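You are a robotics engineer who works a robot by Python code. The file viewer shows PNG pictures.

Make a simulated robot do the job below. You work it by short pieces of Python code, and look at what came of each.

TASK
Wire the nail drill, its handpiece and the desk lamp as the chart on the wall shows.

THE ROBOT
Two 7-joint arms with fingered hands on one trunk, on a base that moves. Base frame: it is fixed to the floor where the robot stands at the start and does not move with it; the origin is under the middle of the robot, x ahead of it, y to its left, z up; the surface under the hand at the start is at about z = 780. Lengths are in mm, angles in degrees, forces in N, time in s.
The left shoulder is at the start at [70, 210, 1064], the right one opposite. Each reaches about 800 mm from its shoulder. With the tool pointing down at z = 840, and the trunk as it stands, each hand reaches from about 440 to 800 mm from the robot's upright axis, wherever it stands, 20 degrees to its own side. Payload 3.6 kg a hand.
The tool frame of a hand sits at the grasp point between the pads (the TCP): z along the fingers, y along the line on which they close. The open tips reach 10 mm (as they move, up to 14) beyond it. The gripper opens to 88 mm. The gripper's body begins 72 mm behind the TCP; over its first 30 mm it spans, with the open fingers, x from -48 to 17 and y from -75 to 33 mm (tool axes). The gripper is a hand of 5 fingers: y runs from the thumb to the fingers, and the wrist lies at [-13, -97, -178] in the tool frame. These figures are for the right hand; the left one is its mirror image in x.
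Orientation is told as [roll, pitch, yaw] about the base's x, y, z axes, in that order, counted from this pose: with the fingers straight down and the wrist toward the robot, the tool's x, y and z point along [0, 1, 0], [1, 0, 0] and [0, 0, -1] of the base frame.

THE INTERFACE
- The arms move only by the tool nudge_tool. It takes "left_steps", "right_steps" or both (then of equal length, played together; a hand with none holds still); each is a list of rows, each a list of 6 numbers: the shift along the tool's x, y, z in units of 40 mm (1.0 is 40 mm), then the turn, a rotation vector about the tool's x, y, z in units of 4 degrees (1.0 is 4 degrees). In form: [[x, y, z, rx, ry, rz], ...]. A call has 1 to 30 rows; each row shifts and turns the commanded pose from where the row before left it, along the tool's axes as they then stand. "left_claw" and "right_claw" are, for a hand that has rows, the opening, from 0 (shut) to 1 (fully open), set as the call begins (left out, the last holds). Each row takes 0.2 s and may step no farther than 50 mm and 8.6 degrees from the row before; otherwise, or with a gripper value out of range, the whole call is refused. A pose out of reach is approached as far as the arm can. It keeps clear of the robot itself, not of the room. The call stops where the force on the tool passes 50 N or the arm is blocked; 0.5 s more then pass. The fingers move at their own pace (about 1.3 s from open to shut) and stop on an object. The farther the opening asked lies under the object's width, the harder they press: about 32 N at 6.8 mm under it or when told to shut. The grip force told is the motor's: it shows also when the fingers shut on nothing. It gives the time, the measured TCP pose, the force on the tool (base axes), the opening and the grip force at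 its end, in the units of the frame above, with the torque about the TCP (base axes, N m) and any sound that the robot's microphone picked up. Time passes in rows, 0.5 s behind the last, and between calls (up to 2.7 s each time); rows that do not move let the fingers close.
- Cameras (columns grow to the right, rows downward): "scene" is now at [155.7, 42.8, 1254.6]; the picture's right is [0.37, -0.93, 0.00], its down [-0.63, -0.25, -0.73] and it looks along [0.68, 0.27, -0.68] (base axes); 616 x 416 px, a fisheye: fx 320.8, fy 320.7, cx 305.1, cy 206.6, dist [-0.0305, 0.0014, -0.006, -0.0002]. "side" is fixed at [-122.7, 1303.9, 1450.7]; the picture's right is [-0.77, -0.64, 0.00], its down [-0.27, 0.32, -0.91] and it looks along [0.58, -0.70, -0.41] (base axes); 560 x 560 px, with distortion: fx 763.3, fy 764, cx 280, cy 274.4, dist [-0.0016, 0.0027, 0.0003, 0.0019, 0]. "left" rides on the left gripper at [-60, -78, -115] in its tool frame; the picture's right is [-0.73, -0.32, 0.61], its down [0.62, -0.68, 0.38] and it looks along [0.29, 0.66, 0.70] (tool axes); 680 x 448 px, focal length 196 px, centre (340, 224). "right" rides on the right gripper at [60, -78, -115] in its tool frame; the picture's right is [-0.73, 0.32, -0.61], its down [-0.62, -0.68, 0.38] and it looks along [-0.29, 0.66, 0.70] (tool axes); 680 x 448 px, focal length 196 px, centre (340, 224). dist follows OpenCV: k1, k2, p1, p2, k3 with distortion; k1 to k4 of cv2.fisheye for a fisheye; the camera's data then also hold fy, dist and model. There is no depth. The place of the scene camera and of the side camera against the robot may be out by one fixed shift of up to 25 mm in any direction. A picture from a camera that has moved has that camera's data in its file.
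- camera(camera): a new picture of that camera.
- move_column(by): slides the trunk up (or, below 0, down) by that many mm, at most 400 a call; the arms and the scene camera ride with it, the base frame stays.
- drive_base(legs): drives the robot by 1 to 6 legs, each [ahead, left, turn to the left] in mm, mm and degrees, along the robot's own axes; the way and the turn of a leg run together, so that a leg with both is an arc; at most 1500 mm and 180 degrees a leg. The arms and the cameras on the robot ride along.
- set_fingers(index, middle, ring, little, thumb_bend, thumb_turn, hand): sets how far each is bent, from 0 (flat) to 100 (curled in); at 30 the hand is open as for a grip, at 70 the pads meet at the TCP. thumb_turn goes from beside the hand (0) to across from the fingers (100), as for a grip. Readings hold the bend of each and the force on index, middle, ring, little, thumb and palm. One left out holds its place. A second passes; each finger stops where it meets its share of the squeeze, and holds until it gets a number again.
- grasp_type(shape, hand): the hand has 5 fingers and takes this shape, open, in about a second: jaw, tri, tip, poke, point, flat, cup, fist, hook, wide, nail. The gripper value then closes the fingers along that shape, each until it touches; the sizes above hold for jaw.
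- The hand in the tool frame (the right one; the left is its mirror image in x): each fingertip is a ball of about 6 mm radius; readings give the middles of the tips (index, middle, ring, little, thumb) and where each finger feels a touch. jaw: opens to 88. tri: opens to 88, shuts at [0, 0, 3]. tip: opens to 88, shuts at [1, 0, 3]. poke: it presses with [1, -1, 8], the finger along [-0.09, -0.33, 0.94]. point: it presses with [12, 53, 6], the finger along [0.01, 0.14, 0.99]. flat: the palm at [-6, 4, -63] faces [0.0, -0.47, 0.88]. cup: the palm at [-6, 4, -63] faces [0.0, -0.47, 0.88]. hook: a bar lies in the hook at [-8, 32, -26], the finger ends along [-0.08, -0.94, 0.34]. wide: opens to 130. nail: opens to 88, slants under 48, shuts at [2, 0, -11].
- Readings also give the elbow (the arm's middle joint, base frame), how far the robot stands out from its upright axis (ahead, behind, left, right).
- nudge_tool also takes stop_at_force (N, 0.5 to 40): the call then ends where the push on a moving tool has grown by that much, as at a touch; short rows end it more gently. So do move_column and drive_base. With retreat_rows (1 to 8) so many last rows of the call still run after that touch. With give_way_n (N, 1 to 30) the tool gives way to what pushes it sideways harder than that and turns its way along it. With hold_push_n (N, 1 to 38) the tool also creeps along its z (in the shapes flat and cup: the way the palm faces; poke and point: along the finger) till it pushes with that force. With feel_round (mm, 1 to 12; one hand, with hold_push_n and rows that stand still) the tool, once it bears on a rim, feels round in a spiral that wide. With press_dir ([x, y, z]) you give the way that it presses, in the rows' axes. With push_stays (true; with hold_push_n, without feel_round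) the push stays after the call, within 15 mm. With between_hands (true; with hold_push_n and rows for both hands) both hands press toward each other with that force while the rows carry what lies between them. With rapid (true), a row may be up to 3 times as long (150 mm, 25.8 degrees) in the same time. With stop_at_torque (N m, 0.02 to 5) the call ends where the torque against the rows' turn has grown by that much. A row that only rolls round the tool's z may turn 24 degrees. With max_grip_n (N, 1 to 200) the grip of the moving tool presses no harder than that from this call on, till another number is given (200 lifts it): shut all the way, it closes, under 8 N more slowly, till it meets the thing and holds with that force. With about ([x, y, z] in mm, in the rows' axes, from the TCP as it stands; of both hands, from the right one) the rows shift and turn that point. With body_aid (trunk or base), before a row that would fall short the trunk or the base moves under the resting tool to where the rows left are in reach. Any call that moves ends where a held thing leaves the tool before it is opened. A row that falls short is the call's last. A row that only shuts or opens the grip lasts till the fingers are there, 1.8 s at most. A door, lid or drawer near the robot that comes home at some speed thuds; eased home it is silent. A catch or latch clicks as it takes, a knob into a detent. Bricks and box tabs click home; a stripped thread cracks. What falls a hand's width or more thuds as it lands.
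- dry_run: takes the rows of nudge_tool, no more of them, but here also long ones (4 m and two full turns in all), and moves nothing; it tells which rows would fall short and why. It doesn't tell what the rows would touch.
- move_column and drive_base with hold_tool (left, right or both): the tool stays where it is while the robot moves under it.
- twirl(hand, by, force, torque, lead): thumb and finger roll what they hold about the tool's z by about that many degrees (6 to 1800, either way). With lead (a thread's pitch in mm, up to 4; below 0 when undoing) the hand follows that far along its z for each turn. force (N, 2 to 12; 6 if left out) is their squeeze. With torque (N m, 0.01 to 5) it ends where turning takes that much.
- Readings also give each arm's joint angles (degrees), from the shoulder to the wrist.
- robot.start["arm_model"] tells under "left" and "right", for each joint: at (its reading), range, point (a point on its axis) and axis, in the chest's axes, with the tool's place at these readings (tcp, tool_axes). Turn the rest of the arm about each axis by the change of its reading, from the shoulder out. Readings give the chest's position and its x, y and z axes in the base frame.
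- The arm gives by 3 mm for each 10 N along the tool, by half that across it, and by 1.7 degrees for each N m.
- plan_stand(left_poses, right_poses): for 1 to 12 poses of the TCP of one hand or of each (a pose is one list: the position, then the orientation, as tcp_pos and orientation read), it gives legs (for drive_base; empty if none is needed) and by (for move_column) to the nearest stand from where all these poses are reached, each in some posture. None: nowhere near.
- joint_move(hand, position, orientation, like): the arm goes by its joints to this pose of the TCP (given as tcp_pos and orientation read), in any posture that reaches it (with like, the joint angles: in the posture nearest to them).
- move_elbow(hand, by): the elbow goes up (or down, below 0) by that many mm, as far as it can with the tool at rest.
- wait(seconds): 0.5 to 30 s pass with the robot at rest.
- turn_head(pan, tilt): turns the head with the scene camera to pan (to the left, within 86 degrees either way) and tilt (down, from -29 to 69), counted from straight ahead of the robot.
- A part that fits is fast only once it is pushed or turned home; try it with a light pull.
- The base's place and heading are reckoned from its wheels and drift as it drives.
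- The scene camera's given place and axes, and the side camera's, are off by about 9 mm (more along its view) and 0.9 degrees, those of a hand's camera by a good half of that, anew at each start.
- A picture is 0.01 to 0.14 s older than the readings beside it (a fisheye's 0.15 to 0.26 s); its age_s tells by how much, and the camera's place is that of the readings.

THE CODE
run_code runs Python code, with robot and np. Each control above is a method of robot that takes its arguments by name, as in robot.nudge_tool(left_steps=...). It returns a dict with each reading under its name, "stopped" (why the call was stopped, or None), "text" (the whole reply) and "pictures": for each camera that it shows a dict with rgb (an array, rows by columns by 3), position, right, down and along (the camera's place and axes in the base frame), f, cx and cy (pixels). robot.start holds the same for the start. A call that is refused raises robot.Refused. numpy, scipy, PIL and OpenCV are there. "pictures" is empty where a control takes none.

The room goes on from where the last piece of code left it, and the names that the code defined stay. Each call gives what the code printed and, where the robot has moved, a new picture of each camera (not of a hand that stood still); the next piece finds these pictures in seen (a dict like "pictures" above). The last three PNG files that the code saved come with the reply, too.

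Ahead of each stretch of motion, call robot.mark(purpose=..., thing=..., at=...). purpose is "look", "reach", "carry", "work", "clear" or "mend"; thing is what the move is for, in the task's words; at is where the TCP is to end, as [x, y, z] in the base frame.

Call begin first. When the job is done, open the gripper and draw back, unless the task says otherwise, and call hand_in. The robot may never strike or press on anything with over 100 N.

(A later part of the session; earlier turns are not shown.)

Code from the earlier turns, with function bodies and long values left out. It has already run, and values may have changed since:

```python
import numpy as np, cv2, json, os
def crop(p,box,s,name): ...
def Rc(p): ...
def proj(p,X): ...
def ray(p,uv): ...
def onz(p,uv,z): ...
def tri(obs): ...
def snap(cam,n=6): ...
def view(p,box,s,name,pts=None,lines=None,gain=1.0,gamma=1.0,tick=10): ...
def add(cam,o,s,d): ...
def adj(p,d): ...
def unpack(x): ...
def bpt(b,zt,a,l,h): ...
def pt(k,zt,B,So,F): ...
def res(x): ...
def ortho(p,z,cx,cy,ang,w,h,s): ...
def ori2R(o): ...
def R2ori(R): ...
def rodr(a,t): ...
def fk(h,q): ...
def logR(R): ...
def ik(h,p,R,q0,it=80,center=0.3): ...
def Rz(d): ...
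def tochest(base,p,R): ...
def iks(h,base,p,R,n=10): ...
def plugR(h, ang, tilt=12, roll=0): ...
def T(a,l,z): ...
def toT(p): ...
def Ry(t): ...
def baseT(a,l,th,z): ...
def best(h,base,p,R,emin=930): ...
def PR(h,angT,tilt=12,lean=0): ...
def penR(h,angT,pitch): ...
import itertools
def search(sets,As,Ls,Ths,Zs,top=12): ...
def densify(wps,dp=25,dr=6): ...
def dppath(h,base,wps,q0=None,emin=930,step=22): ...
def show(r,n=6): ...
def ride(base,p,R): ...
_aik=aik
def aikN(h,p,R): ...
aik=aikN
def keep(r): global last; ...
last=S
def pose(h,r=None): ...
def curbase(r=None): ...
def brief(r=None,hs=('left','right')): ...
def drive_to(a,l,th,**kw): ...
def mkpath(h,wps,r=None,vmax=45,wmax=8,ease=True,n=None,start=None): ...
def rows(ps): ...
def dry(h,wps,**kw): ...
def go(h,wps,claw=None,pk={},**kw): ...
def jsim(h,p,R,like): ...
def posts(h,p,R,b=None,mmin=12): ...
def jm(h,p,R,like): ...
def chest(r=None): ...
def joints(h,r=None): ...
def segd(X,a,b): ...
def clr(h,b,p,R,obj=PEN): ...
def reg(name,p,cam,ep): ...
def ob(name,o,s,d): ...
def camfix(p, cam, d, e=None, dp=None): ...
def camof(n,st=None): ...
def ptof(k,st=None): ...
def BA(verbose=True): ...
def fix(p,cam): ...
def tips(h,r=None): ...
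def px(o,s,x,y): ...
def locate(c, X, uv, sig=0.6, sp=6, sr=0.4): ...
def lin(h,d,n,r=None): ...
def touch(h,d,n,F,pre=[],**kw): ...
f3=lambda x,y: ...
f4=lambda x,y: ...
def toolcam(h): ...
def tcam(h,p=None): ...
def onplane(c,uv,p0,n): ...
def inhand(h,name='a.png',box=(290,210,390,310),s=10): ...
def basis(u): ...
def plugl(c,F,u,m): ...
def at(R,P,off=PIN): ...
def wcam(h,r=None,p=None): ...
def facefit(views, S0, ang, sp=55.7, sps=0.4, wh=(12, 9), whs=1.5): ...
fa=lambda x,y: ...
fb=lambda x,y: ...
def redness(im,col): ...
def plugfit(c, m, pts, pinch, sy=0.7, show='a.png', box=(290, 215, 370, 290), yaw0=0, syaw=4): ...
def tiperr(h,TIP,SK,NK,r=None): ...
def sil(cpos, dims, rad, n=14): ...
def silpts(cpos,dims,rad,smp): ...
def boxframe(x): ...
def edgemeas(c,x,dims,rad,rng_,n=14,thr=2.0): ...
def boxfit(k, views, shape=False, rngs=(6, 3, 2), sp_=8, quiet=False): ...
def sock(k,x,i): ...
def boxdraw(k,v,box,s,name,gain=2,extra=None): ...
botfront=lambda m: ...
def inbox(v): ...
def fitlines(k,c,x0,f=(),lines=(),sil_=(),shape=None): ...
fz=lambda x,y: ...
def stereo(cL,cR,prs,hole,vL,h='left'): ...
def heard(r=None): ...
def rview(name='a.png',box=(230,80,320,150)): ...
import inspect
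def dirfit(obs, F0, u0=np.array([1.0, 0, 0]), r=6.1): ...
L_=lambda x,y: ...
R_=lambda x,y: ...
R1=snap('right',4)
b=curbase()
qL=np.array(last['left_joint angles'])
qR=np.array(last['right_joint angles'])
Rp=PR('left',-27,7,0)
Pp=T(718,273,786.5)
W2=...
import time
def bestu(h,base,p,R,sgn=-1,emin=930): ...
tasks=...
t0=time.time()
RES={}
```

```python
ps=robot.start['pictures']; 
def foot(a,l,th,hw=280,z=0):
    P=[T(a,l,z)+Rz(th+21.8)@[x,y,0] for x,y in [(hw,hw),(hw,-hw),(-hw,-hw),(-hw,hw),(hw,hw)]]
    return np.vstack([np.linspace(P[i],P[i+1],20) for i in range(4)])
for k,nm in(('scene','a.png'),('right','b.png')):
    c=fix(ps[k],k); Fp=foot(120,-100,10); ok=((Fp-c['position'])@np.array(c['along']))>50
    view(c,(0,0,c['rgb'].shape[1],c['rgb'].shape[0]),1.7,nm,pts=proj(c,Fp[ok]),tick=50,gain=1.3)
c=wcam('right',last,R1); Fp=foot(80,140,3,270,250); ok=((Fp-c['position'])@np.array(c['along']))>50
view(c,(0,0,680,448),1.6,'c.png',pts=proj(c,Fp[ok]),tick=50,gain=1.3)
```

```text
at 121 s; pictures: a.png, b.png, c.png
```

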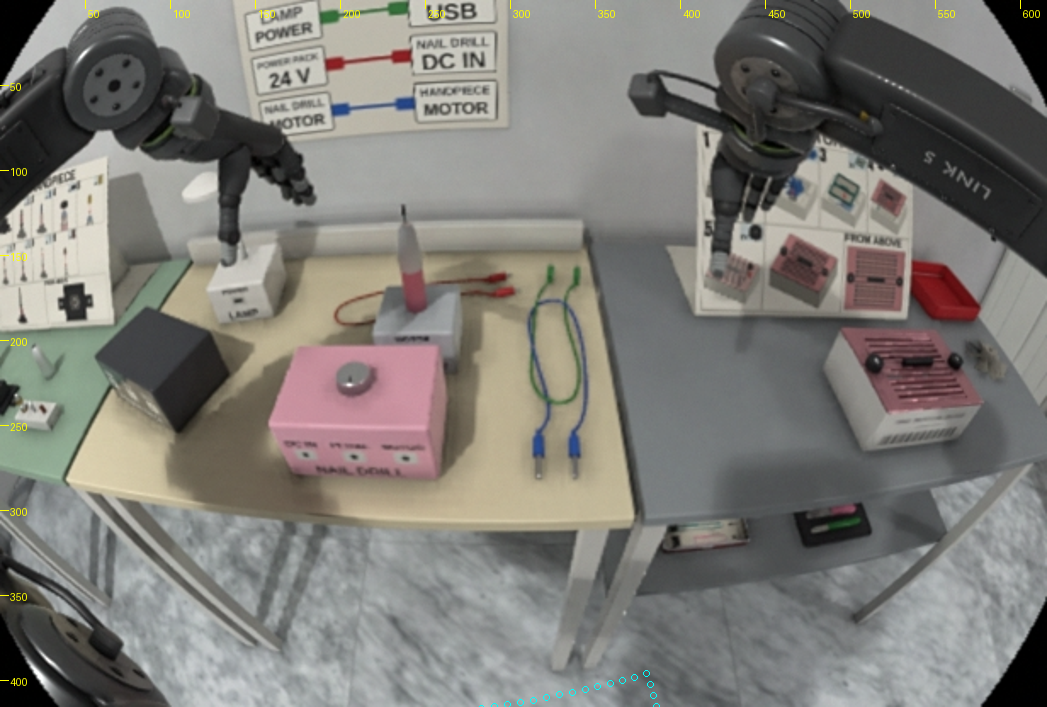

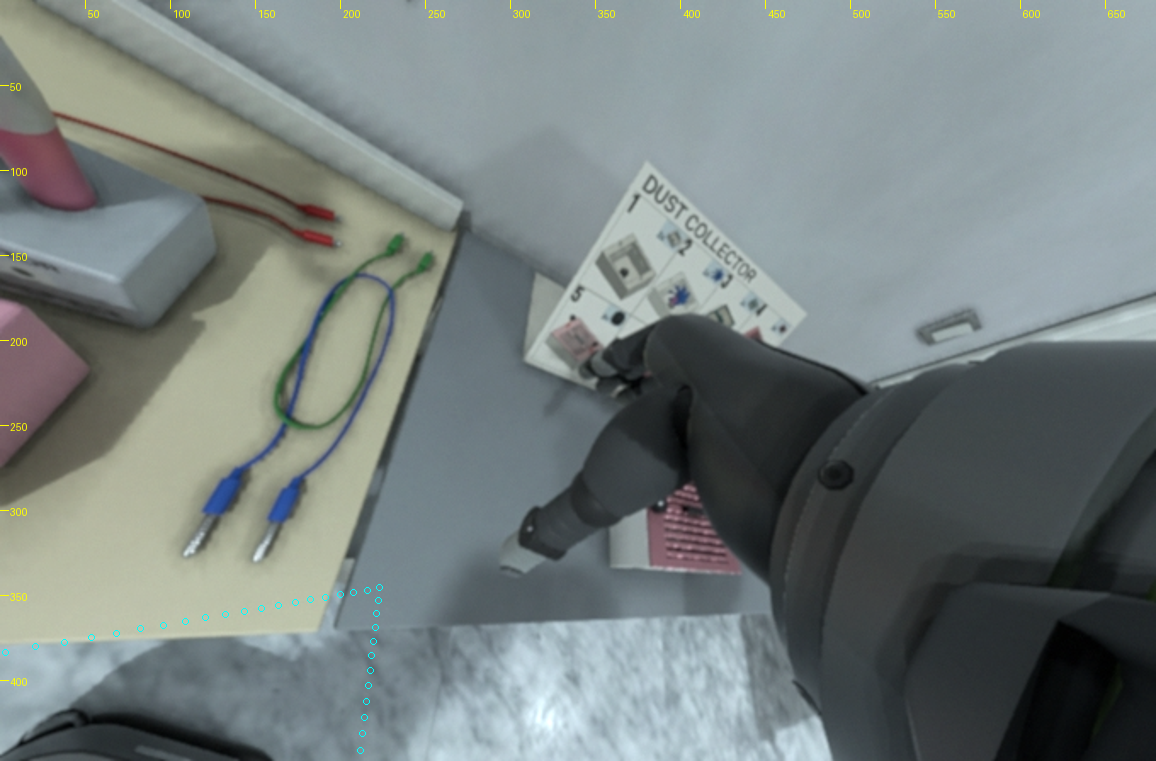

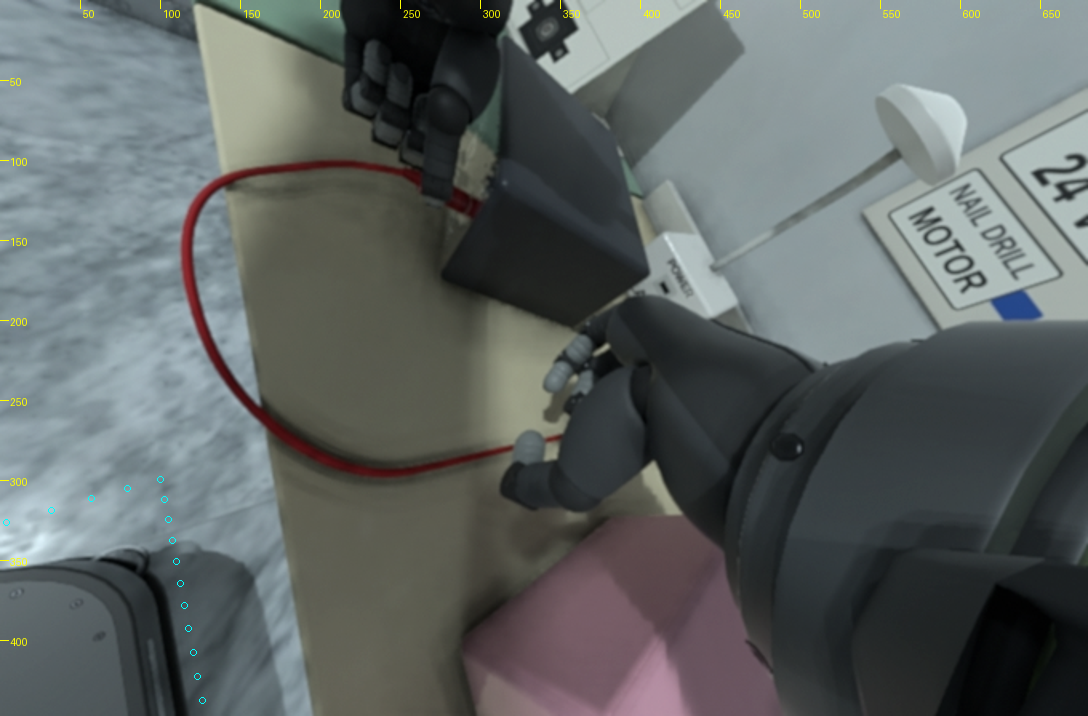

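```python
Rd=PR('left',0,8,40)
W3=[at(Rp,Pp+[0,0,130]),at(Rp,Pp),at(Rp,Pp+[0,0,40]),at(PR('left',-20,8,5),T(600,300,880)),at(PR('left',-5,8,28),T(440,260,860)),at(Rd,T(410,197,830)),at(Rd,T(475,197,818))]
for st in [(120,-100,0),(140,-100,0),(140,-100,8),(140,-140,5),(150,-140,10),(140,-180,5),(150,-80,5)]:
    for z in (1220,1255):
        r1=dppath('left',baseT(*st,z),W3); print(st,z,round(r1[0],1),r1[1][[len(r1[1])//6,-1]].round().astype(int).tolist() if r1[0]>-50 else r1[1],'holdR',int(bestu('right',baseT(*st,z),*tasks['holdR'][0][1:])[0]),'pen',[int(bestu('left',baseT(*st,z),*t[1:])[0]) for t in tasks['pen']],'motL',[int(bestu('left',baseT(*st,z),*t[1:])[0]) for t in tasks['motL']],'motR',[int(bestu('right',baseT(*st,z),*t[1:])[0]) for t in tasks['motR']])
```

```text
(120, -100, 0) 1220 3.0 [[82, 41, -123, 71, -129, 57, -57], [-4, 67, -28, 119, -128, 70, -46]] holdR -99 pen [41, 32] motL [9, 5] motR [-99, -99]
(120, -100, 0) 1255 9.3 [[76, 39, -121, 65, -131, 54, -57], [-2, 64, -33, 114, -132, 66, -47]] holdR -99 pen [47, 37] motL [11, 8] motR [-99, -99]
(140, -100, 0) 1220 2.0 [[83, 44, -124, 78, 48, -58, 126], [-13, 67, -20, 123, 50, -70, 134]] holdR -99 pen [37, 30] motL [8, 5] motR [-99, -99]
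(140, -100, 0) 1255 8.0 [[77, 42, -122, 72, 46, -56, 127], [-10, 64, -26, 117, 46, -66, 133]] holdR -99 pen [43, 37] motL [9, 8] motR [-99, -99]
(140, -100, 8) 1220 8.2 [[82, 31, -124, 69, -128, 56, -58], [74, 67, -117, 118, -123, 52, -29]] holdR 17 pen [43, 31] motL [9, 4] motR [13, 1]
(140, -100, 8) 1255 15.0 [[74, 30, -118, 62, -132, 55, -60], [74, 63, -122, 113, -126, 46, -26]] holdR 19 pen [49, 36] motL [10, 8] motR [13, 5]
(140, -140, 5) 1220 6.3 [[79, 41, -117, 69, 48, -56, 116], [-2, 67, -27, 116, 54, -69, 126]] holdR -99 pen [42, 36] motL [13, 8] motR [-99, -99]
(140, -140, 5) 1255 9.7 [[73, 38, -115, 62, 46, -52, 117], [-1, 64, -32, 111, 51, -66, 125]] holdR -99 pen [48, 40] motL [16, 13] motR [-99, -99]
(150, -140, 10) 1220 7.0 [[79, 34, -118, 66, -131, 55, -65], [8, 63, -36, 115, -127, 73, -56]] holdR 15 pen [44, 36] motL [13, 10] motR [-5, -99]
(150, -140, 10) 1255 10.4 [[74, 31, -116, 59, 48, -52, 115], [14, 63, -47, 110, 52, -66, 126]] holdR 17 pen [50, 39] motL [16, 12] motR [-99, -99]
(140, -180, 5) 1220 10.8 [[87, -8, 136, 64, -106, -10, 6], [90, -11, 135, 112, -64, -55, -22]] holdR -99 pen [45, 40] motL [19, 10] motR [-99, -99]
(140, -180, 5) 1255 13.3 [[71, 40, -112, 57, -132, 48, -70], [-7, 64, -22, 107, -125, 65, -64]] holdR -99 pen [51, 44] motL [20, 16] motR [-99, -99]
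(150, -80, 5) 1220 1.0 [[84, 36, -125, 77, -130, 60, -52], [5, 64, -38, 123, -133, 74, -43]] holdR 16 pen [38, 28] motL [6, 6] motR [13, 0]
(150, -80, 5) 1255 9.6 [[78, 33, -124, 71, -133, 57, -52], [71, 65, -122, 118, -132, 47, -19]] holdR 19 pen [44, 35] motL [7, 9] motR [13, 4]
at 121 s; pictures: none, as the robot has not moved
```

```python
def pre(b0,b1,p,R):
    Qd=Rz(b0[2]-b1[2]); return np.r_[b0[:2],0]+Qd@(p-np.r_[b1[:2],0]),Qd@R
def both(wl,wr,cl=None,cr_=None,pk={},delay=(0,0),dryrun=False,**kw):
    a=rows(mkpath('left',wl,**pk)) if wl else []; c=rows(mkpath('right',wr,**pk)) if wr else []
    a=[[0]*6]*delay[0]+a; c=[[0]*6]*delay[1]+c; n=max(len(a),len(c))
    if wl: a=[[0]*6]*delay[0]+rows(mkpath('left',wl,n=n-delay[0],**pk))
    if wr: c=[[0]*6]*delay[1]+rows(mkpath('right',wr,n=n-delay[1],**pk))
    if dryrun: print(n,robot.dry_run(left_steps=a,right_steps=c)['text']); return
    k=dict(left_steps=a,right_steps=c)
    if cl is not None: k['left_claw']=cl
    if cr_ is not None: k['right_claw']=cr_
    r=keep(robot.nudge_tool(**k,**kw)); brief(r); return r
b0=curbase(); b1=baseT(135,-110,10,1255)
p,R=pose('left'); pr_,Rr_=pose('right')
gl=pre(b0,b1,T(650,285,945),Rp); gr=pre(b0,b1,T(500,-40,950),PR('right',125,0)); print(toT(gl[0]),toT(gr[0]))
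WL=[(p-R[:,2]*28+[-6,0,0],R),(T(535,470,905),PR('left',-25,8,25)),gl]; WR=[(pr_+[0,0,70],Rr_),(T(515,270,940),Rr_),gr]
show(dppath('left',b0,[(p,R)]+WL,q0=qL),3); show(dppath('right',b0,[(pr_,Rr_)]+WR,q0=qR),3)
both(WL,WR,delay=(2,0),dryrun=True)
```

```text
[644.73 468.86 945.  ] [455.18 165.22 950.  ]
margin 15.6
[[  70   57 -110   94   69  -49  117]
 [  87   63 -119  105   67  -58  119]
 [ 101   43 -131   95   53  -64  125]]
margin -98.8
[[ 100  -41 -173   79    8  -18 -176]
 [  87    6 -115   99   42  -52  -80]
 [  99   18 -126  130   32  -65 -109]]
10 every row is in reach
left fingertips at the last pose, as now bent (base frame): [[427.0, 679.0, 957.0], [411.0, 674.0, 993.0], [396.0, 675.0, 997.0], [386.0, 676.0, 1000.0], [421.0, 659.0, 958.0]]
right fingertips at the last pose, as now bent (base frame): [[371.0, 337.0, 959.0], [365.0, 315.0, 989.0], [373.0, 304.0, 995.0], [380.0, 297.0, 1001.0], [348.0, 308.0, 961.0]]
at 121 s; pictures: scene, side
```

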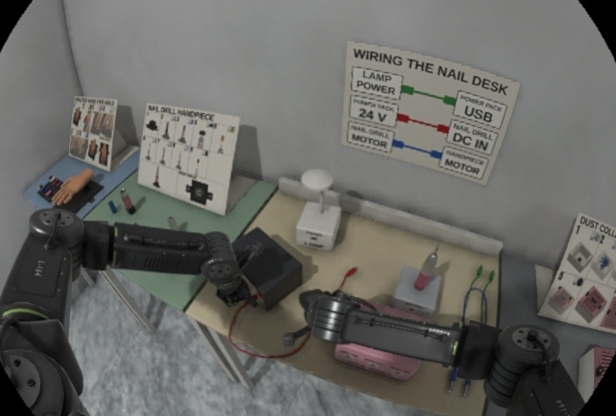

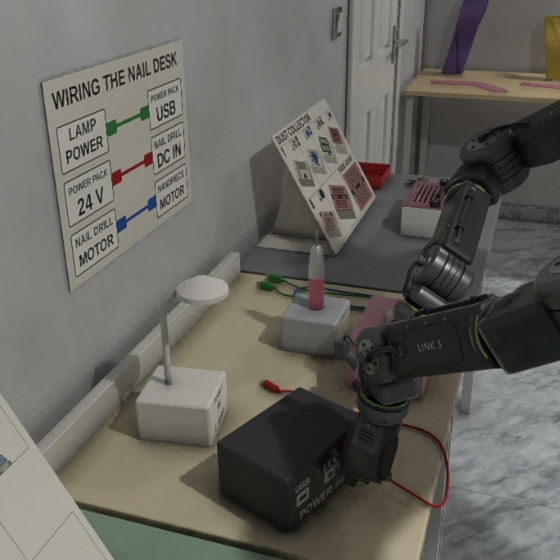

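```python
x,Rr,P,_=fk('right',qR); print(x,tochest(b0,pr_,Rr_)[0],np.degrees(logR(Rr.T@tochest(b0,pr_,Rr_)[1])))
posts('right',pr_,Rr_); print(am['right']['at'],am['left']['at']); print(last['right_joint angles'])
```

```text
[ 460.13  136.29 -429.13] [ 460.4   138.63 -431.7 ] [ 0.28  0.05 -0.28]
    [  82.   -8. -132.   79.   36.  -37.  -94.] 14 [ 454.   12. 1196.]
    [  78.   -4. -125.   79.   35.  -40.  -86.] 18 [ 453.   -6. 1173.]
    [  72.   -1. -117.   79.   33.  -44.  -78.] 22 [ 447.  -21. 1149.]
    [  66.    2. -110.   79.   31.  -48.  -70.] 24 [ 439.  -34. 1124.]
    [  60.    3. -101.   79.   28.  -51.  -62.] 26 [ 426.  -42. 1098.]
    [ 54.   4. -93.  79.  25. -54. -55.] 27 [ 410.  -47. 1074.]
    [ 48.   4. -85.  79.  22. -56. -48.] 24 [ 392.  -47. 1051.]
    [ 42.   3. -77.  79.  18. -59. -41.] 22 [ 372.  -43. 1031.]
    [ 36.   1. -69.  79.  14. -60. -33.] 20 [ 350.  -36. 1013.]
    [ 30.  -2. -61.  79.  10. -62. -26.] 19 [327. -24. 999.]
    [ 25.  -5. -53.  79.   6. -63. -19.] 18 [304. -10. 988.]
    [ 20.  -9. -46.  79.   2. -63. -12.] 14 [282.   8. 981.]
    [  80.   -6. -129.   79. -144.   39.   90.] 17 [ 454.    3. 1185.]
    [  75.   -2. -121.   79. -146.   42.   98.] 18 [ 451.  -14. 1161.]
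    [  69.    0. -114.   79. -148.   46.  106.] 16 [ 443.  -28. 1136.]
    [  64.    3. -106.   79. -150.   49.  114.] 13 [ 433.  -38. 1111.]
[115.65, 14.83, -95.14, 83.92, -100.28, 80.88, -109.6] [7.5, 108.07, 16.37, 117.08, 97.96, -70.32, 32.84]
[60.5, 3.8, -101.5, 80.2, 27.7, -51.3, 63.3]
at 121 s; pictures: none, as the robot has not moved
```

```python
_aik0=_aik
def _aik(h,p,R):
    o=_aik0(h,p,R)
    if o is not None and h=='right': o[0][:,6]*=-1
    return o
show(dppath('right',b0,[(pr_,Rr_)]+WR,q0=qR),3)
robot.mark(purpose='clear',thing='red plug in POWER PACK 24 V',at=gl[0].round().tolist())
r=both(WL,WR,cl=0.30,delay=(2,0),pk=dict(vmax=35))
robot.mark(purpose='reach',thing='second red plug',at=T(650,285,945).round().tolist())
r=drive_to(135,-110,10); brief(r)
```

```text
margin 13.7
[[  60    3 -101   79   28  -51   62]
 [  87    6 -115   99   42  -52   80]
 [ 106   12 -133  130   32  -61  118]]
t 124.2 stopped: None base [23.1, 161.8, 24.6] chest [27.4, 162.7, 1256.9]
left T [642.7 468.  945.3] ori [-6.9, -0.2, 77.5] F [1.1, -0.6, 0.2] M [0.01, -0.01, 0.0] open 27.2 grip 0.0 
    q [86.9, 49.1, -110.3, 96.6, 45.4, -74.1, 117.4] ff [0.1, 0.0, 0.0, 0.0, 0.0, 0.1]
right T [456.2 164.9 948.8] ori [-0.1, 0.1, 49.5] F [0.3, -1.1, 0.0] M [-0.01, 0.02, -0.01] open 24.7 grip 0.0 
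    q [79.5, 27.0, -109.0, 130.9, 29.1, -76.8, 91.2] ff [0.0, 0.0, 0.1, 0.0, 0.1, 0.1]
t 126.8 stopped: None base [174.6, -55.1, 32.0] chest [171.2, -50.7, 1257.9]
left T [652.  285.5 945.1] ori [-7.0, -0.2, 84.7] F [-0.6, -0.4, -0.1] M [0.03, -0.03, 0.04] open 27.2 grip 0.1 
    q [86.8, 49.2, -110.3, 96.7, 45.3, -74.0, 117.4] ff [0.1, 0.1, 0.0, 0.0, 0.0, 0.0]
right T [504.7 -39.1 950.2] ori [0.0, 0.1, 57.0] F [-0.7, -0.3, 0.8] M [-0.03, 0.0, 0.01] open 24.7 grip 0.1 
    q [79.5, 27.1, -109.0, 130.9, 29.0, -76.7, 91.1] ff [0.0, 0.0, 0.0, 0.0, 0.0, 0.0]
at 127 s; pictures: scene, right, left, side
```

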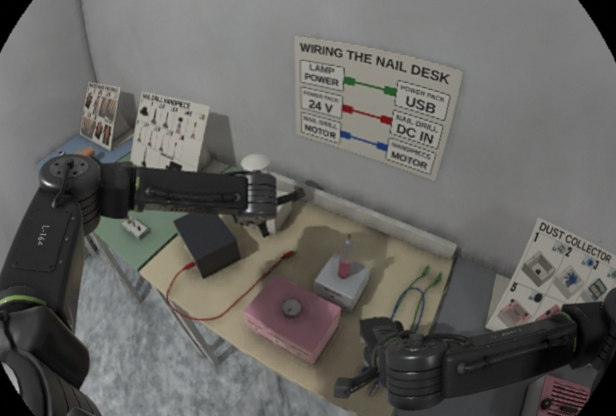

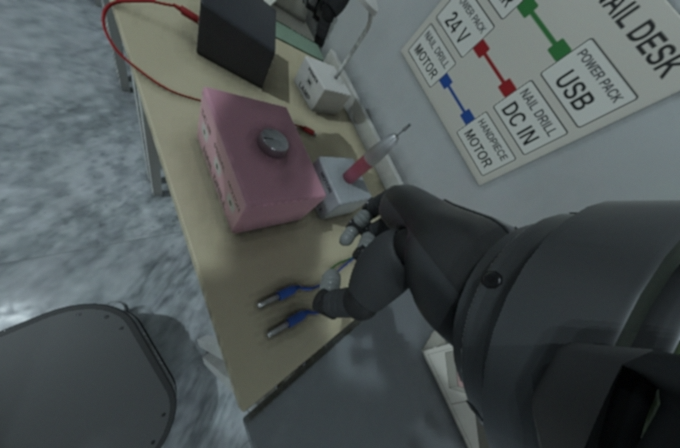

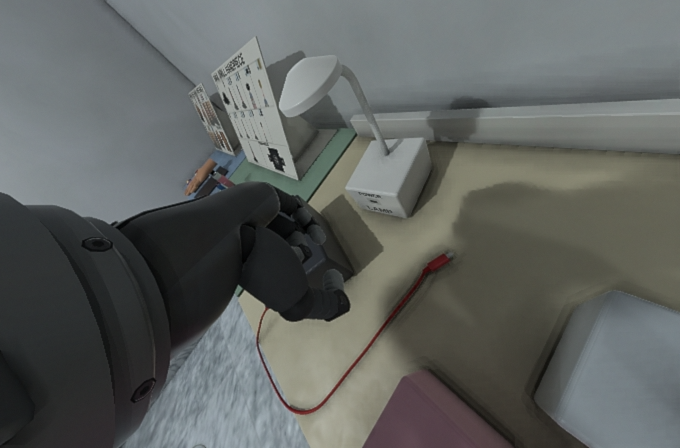

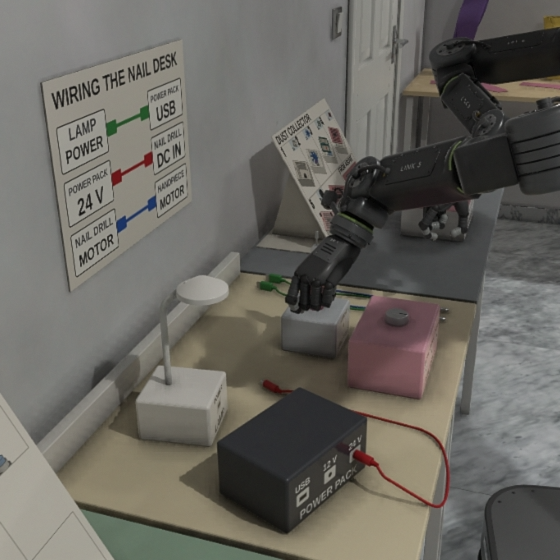

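```python
L2=snap('left',5); R2p=snap('right',6); rL2=last
cL=wcam('left',last,L2); cR=wcam('right',last,R2p)
view(cL,(410,235,470,290),16,'a.png',gain=2); view(cR,(180,70,400,250),5,'b.png',gain=1.8); view(cR,(245,265,335,350),11,'c.png',gain=2)
```

```text
at 127 s; pictures: a.png, b.png, c.png
```

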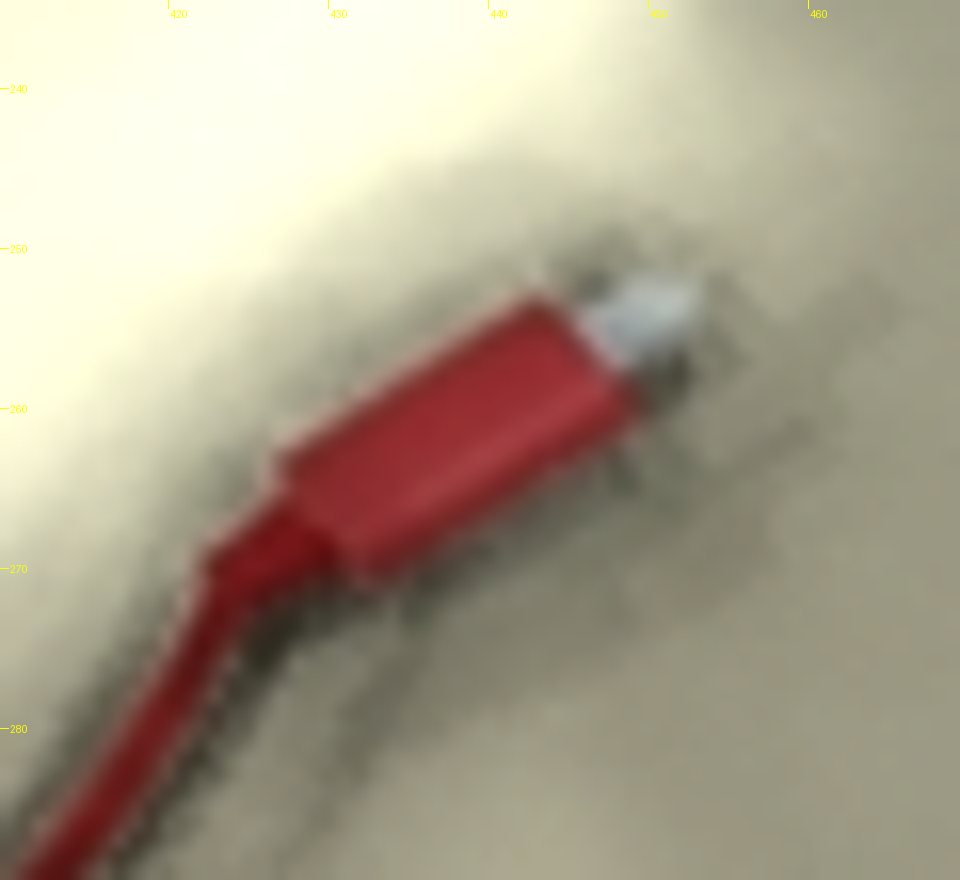

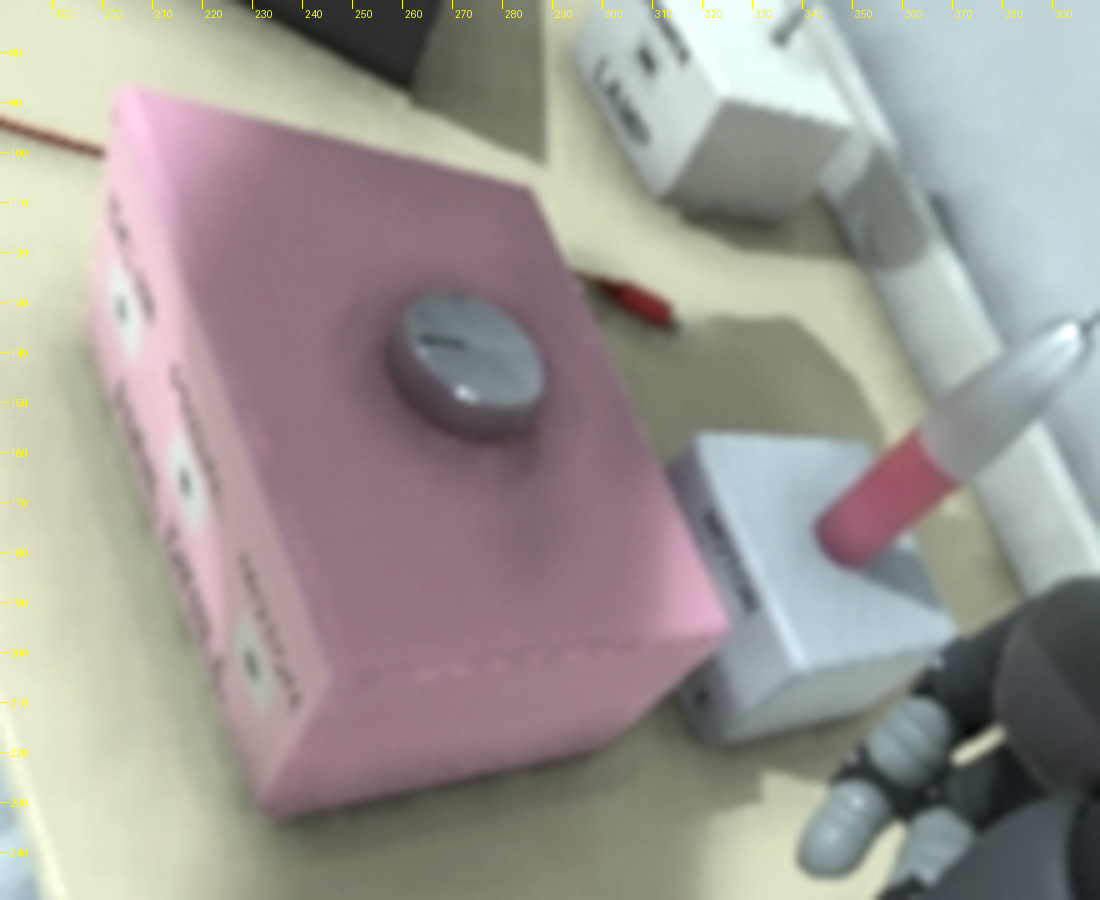

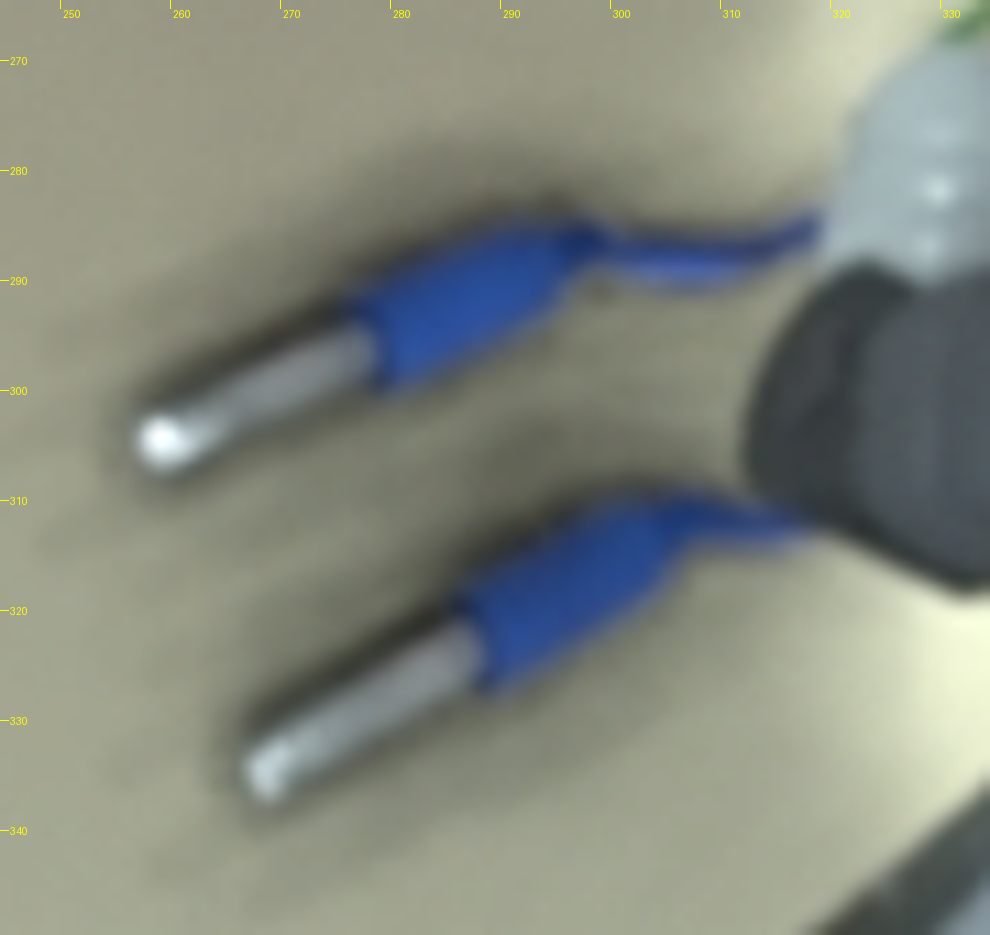

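```python
def deskplug(c,f,r_,z=786.3,back=19):
    A=onz(c,f,z)[0];B=onz(c,r_,z)[0]; u=(A-B)/np.linalg.norm(A-B); ang=np.degrees(np.arctan2(*toT(u)[[1,0]])); M=(A+B)/2+u*(12.75-back)
    print('front',toT(A),'rear',toT(B),'len',np.linalg.norm(A-B).round(1),'dir',ang.round(1),'pinch',toT(M)); return M,ang
Pp,ang=deskplug(cL,(446.5,256.4),(429.8,267.3))
Rp=PR('left',ang,7,0); PIN=np.array([-2.5,-2.2,-11.3])
dry('left',[at(Rp,Pp+[-8,0,75]),at(Rp,Pp+[0,0,22])],vmax=35)
for q in ((277.7,295.7),(294,288.6)),((287.2,323),(303.7,314.3)): deskplug(cR,*q)
```

```text
front [735.54 259.34 786.3 ] rear [712.15 270.14 786.3 ] len 25.8 dir -24.8 pinch [718.17 267.36 786.3 ]
7 rows: every row is in reach
left fingertips at the last pose, as now bent (base frame): [[567.0, 537.0, 807.0], [555.0, 515.0, 835.0], [540.0, 513.0, 839.0], [529.0, 512.0, 844.0], [565.0, 498.0, 808.0]]
front [519.67 -49.94 786.3 ] rear [546.13 -51.36 786.3 ] len 26.5 dir 176.9 pinch [539.14 -50.98 786.3 ]
front [518.52 -88.86 786.3 ] rear [545.45 -90.99 786.3 ] len 27.0 dir 175.5 pinch [538.21 -90.42 786.3 ]
at 127 s; pictures: scene, side
```

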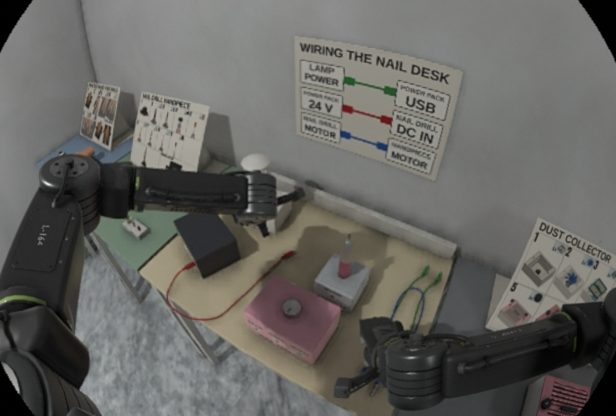

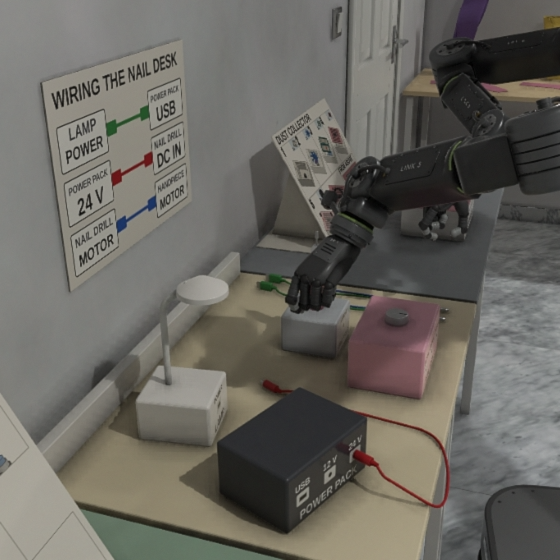

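```python
robot.mark(purpose='reach',thing='second red plug',at=at(Rp,Pp)[0].round().tolist())
r=go('left',[at(Rp,Pp+[-8,0,75]),at(Rp,Pp+[0,0,20])],pk=dict(vmax=35))
L3=snap('left',4); cL=wcam('left',last,L3); view(cL,(310,220,390,300),12,'a.png',gain=2,pts=proj(cL,[Pp]))
```

```text
t 128.9 stopped: None base [174.6, -55.1, 32.0] chest [172.1, -50.8, 1258.4]
left T [718.3 270.2 794.5] ori [-6.9, -0.2, 86.9] F [0.7, 0.1, 0.0] M [-0.03, -0.02, -0.02] open 27.2 grip 0.1 
    q [67.0, 24.4, -108.5, 52.2, 43.1, -55.8, 115.8] ff [0.0, 0.1, 0.0, 0.1, 0.0, 0.0]
at 129 s; pictures: scene, left, side, a.png
```

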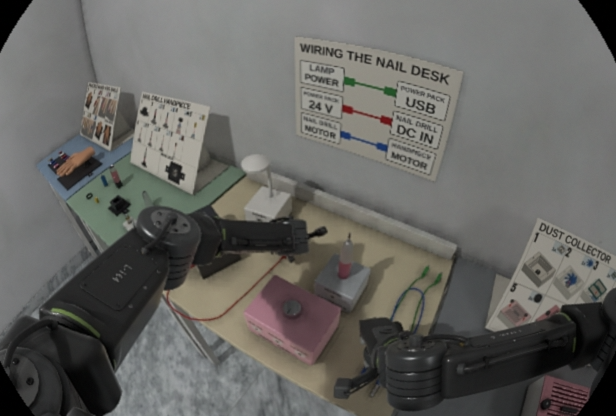

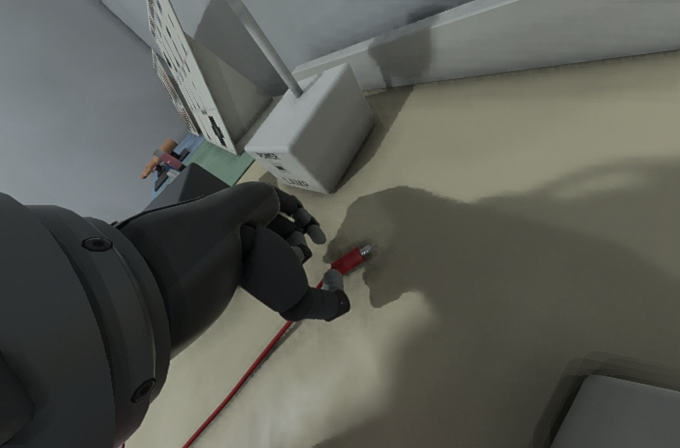

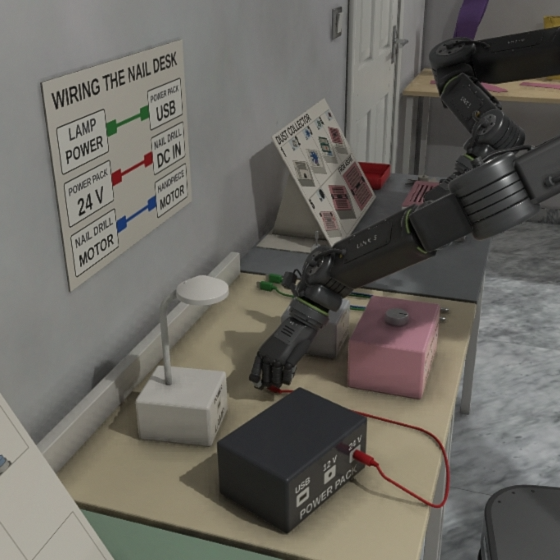

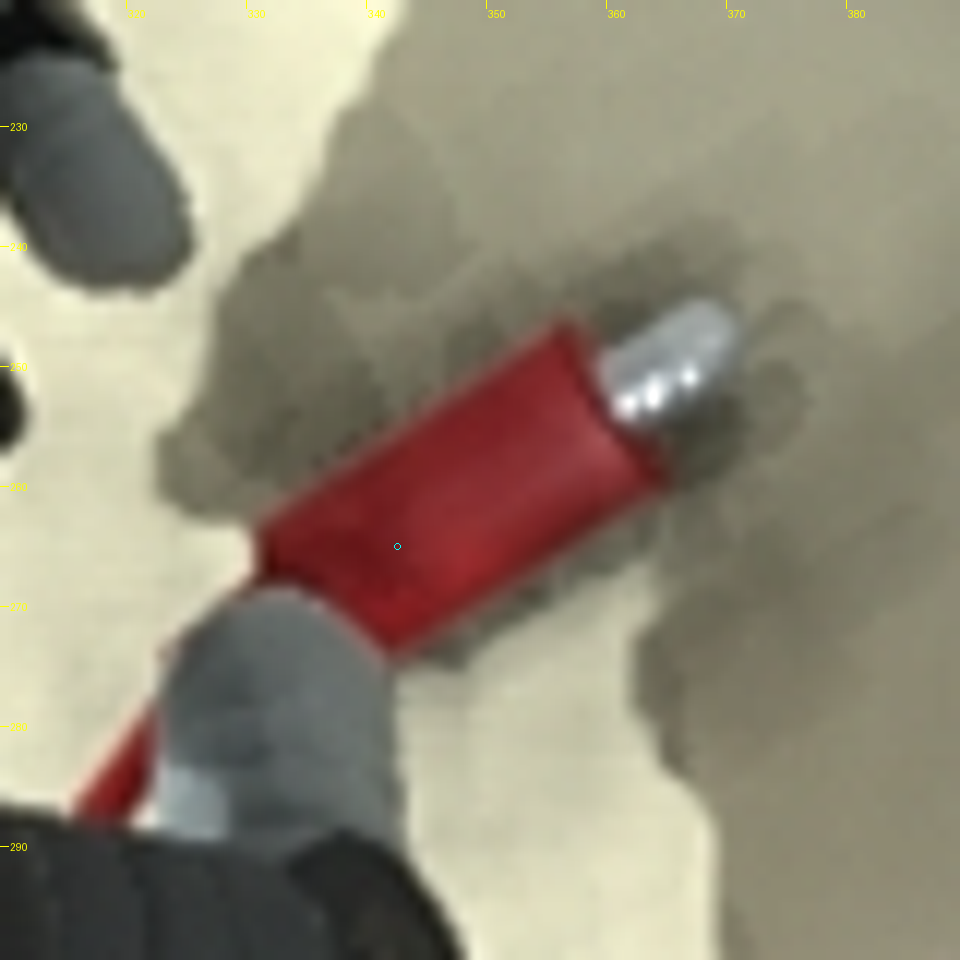

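```python
Pp,ang=deskplug(cL,(361.2,252.8),(334.8,270.2),back=18)
p,R=pose('left'); tg=at(R,Pp)[0]; d=tg-p; print(d)
r=touch('left',[0,0,-7],7,2.0,pre=lin('left',[d[0],d[1],779.5-p[2]],3)); print(r['left_touch'] if 'left_touch' in r else None, toT(at(R,Pp)[0]))
c=inhand('left','a.png')
```

```text
front [734.45 259.71 786.3 ] rear [711.03 270.7  786.3 ] len 25.9 dir -25.1 pinch [717.99 267.44 786.3 ]
[  0.06  -0.37 -20.88]
t 131.4 stopped: stopped in row 10 (left hand): the force on the tool changed by as much as was asked; the commanded pose now lies on the row's line, as far along as the tool got base [174.6, -55.1, 32.0] chest [171.9, -51.0, 1258.3]
left T [718.4 269.  775.8] ori [-6.9, -0.2, 86.9] F [-0.4, -0.4, 0.7] M [0.04, -0.03, -0.02] open 26.4 grip 0.1 
    q [64.3, 21.4, -107.8, 45.9, 42.8, -53.0, 114.7] ff [1.5, 0.0, 0.0, 0.0, 0.0, 0.0]
[[-4.2, 16.0, -3.6], None, None, None, None] [718.22 269.8  773.62]
tips [[-1.3, 19.2, -9.9], [-0.5, -20.7, -11.7]] touch [[-4.2, 16.0, -3.6], None, None, None, None]
at 131 s; pictures: scene, left, side, a.png
```

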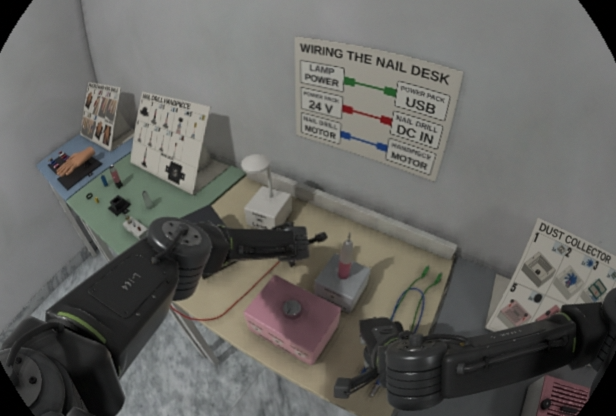

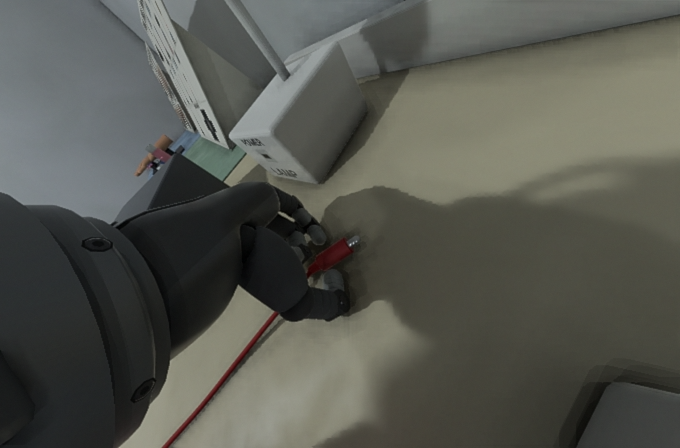

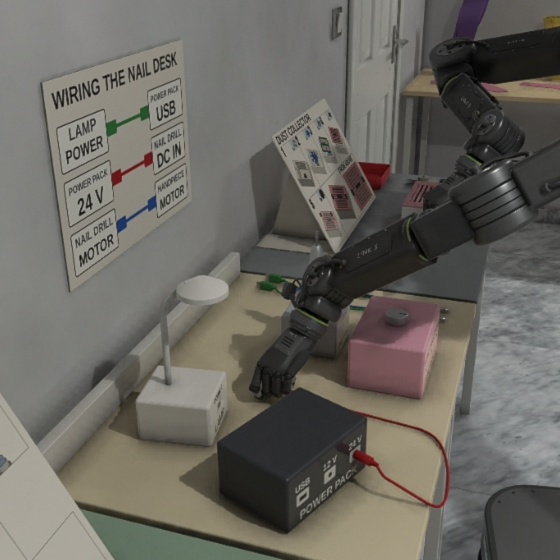

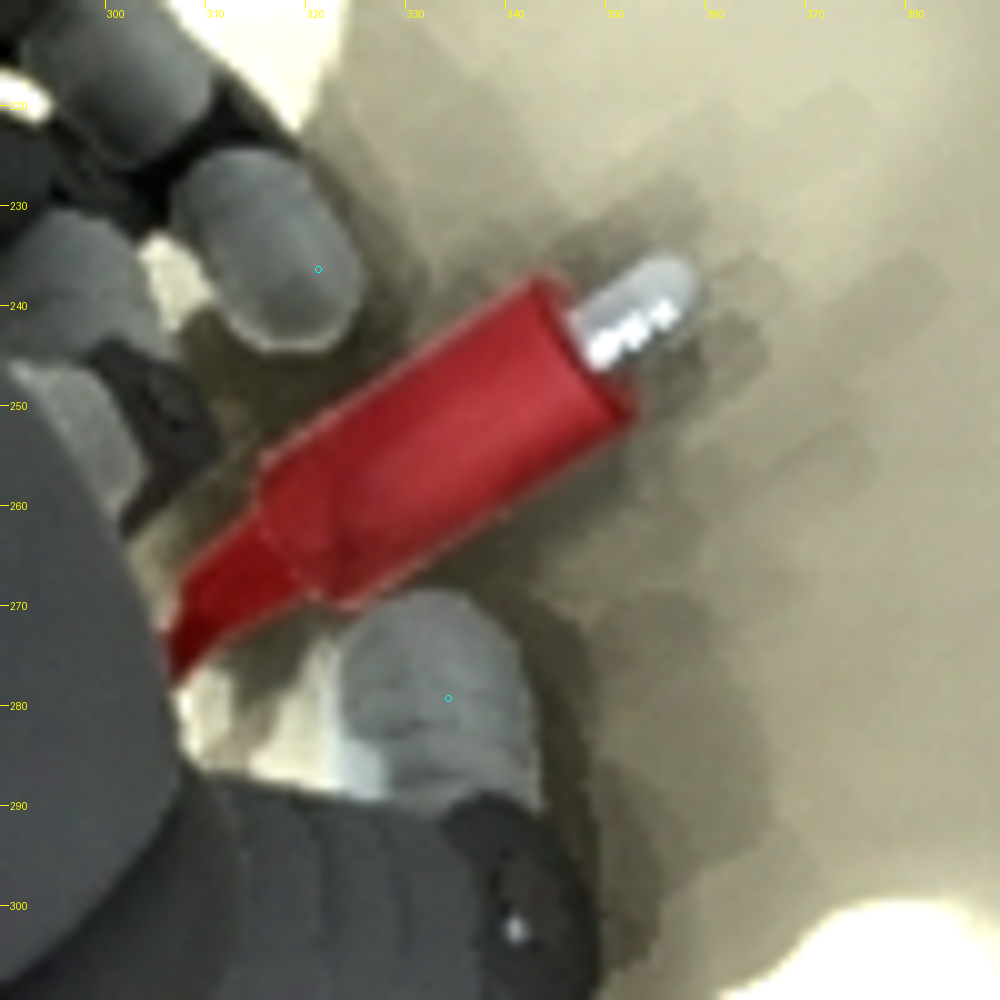

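```python
r=keep(robot.nudge_tool(left_steps=lin('left',[0,0,0.3],1)+[[0]*6]*2,left_claw=0.0,max_grip_n=6)); brief(r,('left',))
robot.mark(purpose='carry',thing='second red plug to NAIL DRILL DC IN',at=T(470,197,810).round().tolist())
r=keep(robot.nudge_tool(left_steps=lin('left',[0,0,4],1)+lin('left',[-1,0,14],2))); brief(r,('left',))
c=inhand('left','a.png')
```

```text
t 132.6 stopped: None base [174.6, -55.1, 32.0] chest [172.1, -51.0, 1258.3]
left T [718.4 268.8 775.4] ori [-6.9, -0.2, 86.9] F [0.1, 0.1, 0.5] M [0.03, 0.01, 0.01] open 9.6 grip 6.2 
    q [64.3, 21.4, -107.8, 45.8, 42.9, -52.9, 114.7] ff [2.6, 0.0, 0.0, 0.0, 2.8, 0.2]
t 133.7 stopped: None base [174.6, -55.1, 32.0] chest [172.0, -50.7, 1258.3]
left T [718.1 270.  792.1] ori [-6.9, -0.2, 86.9] F [0.4, -0.5, 0.1] M [0.02, -0.03, -0.01] open 8.4 grip 5.8 
    q [66.4, 24.4, -107.3, 51.9, 42.3, -56.0, 115.4] ff [4.6, 0.1, 0.0, 0.0, 4.5, 0.0]
tips [[-3.2, 8.3, -11.3], [-3.6, -12.6, -12.3]] touch [[-3.2, 3.4, -10.8], None, None, None, [-2.8, -8.2, -11.6]]
at 134 s; pictures: scene, left, side, a.png
```

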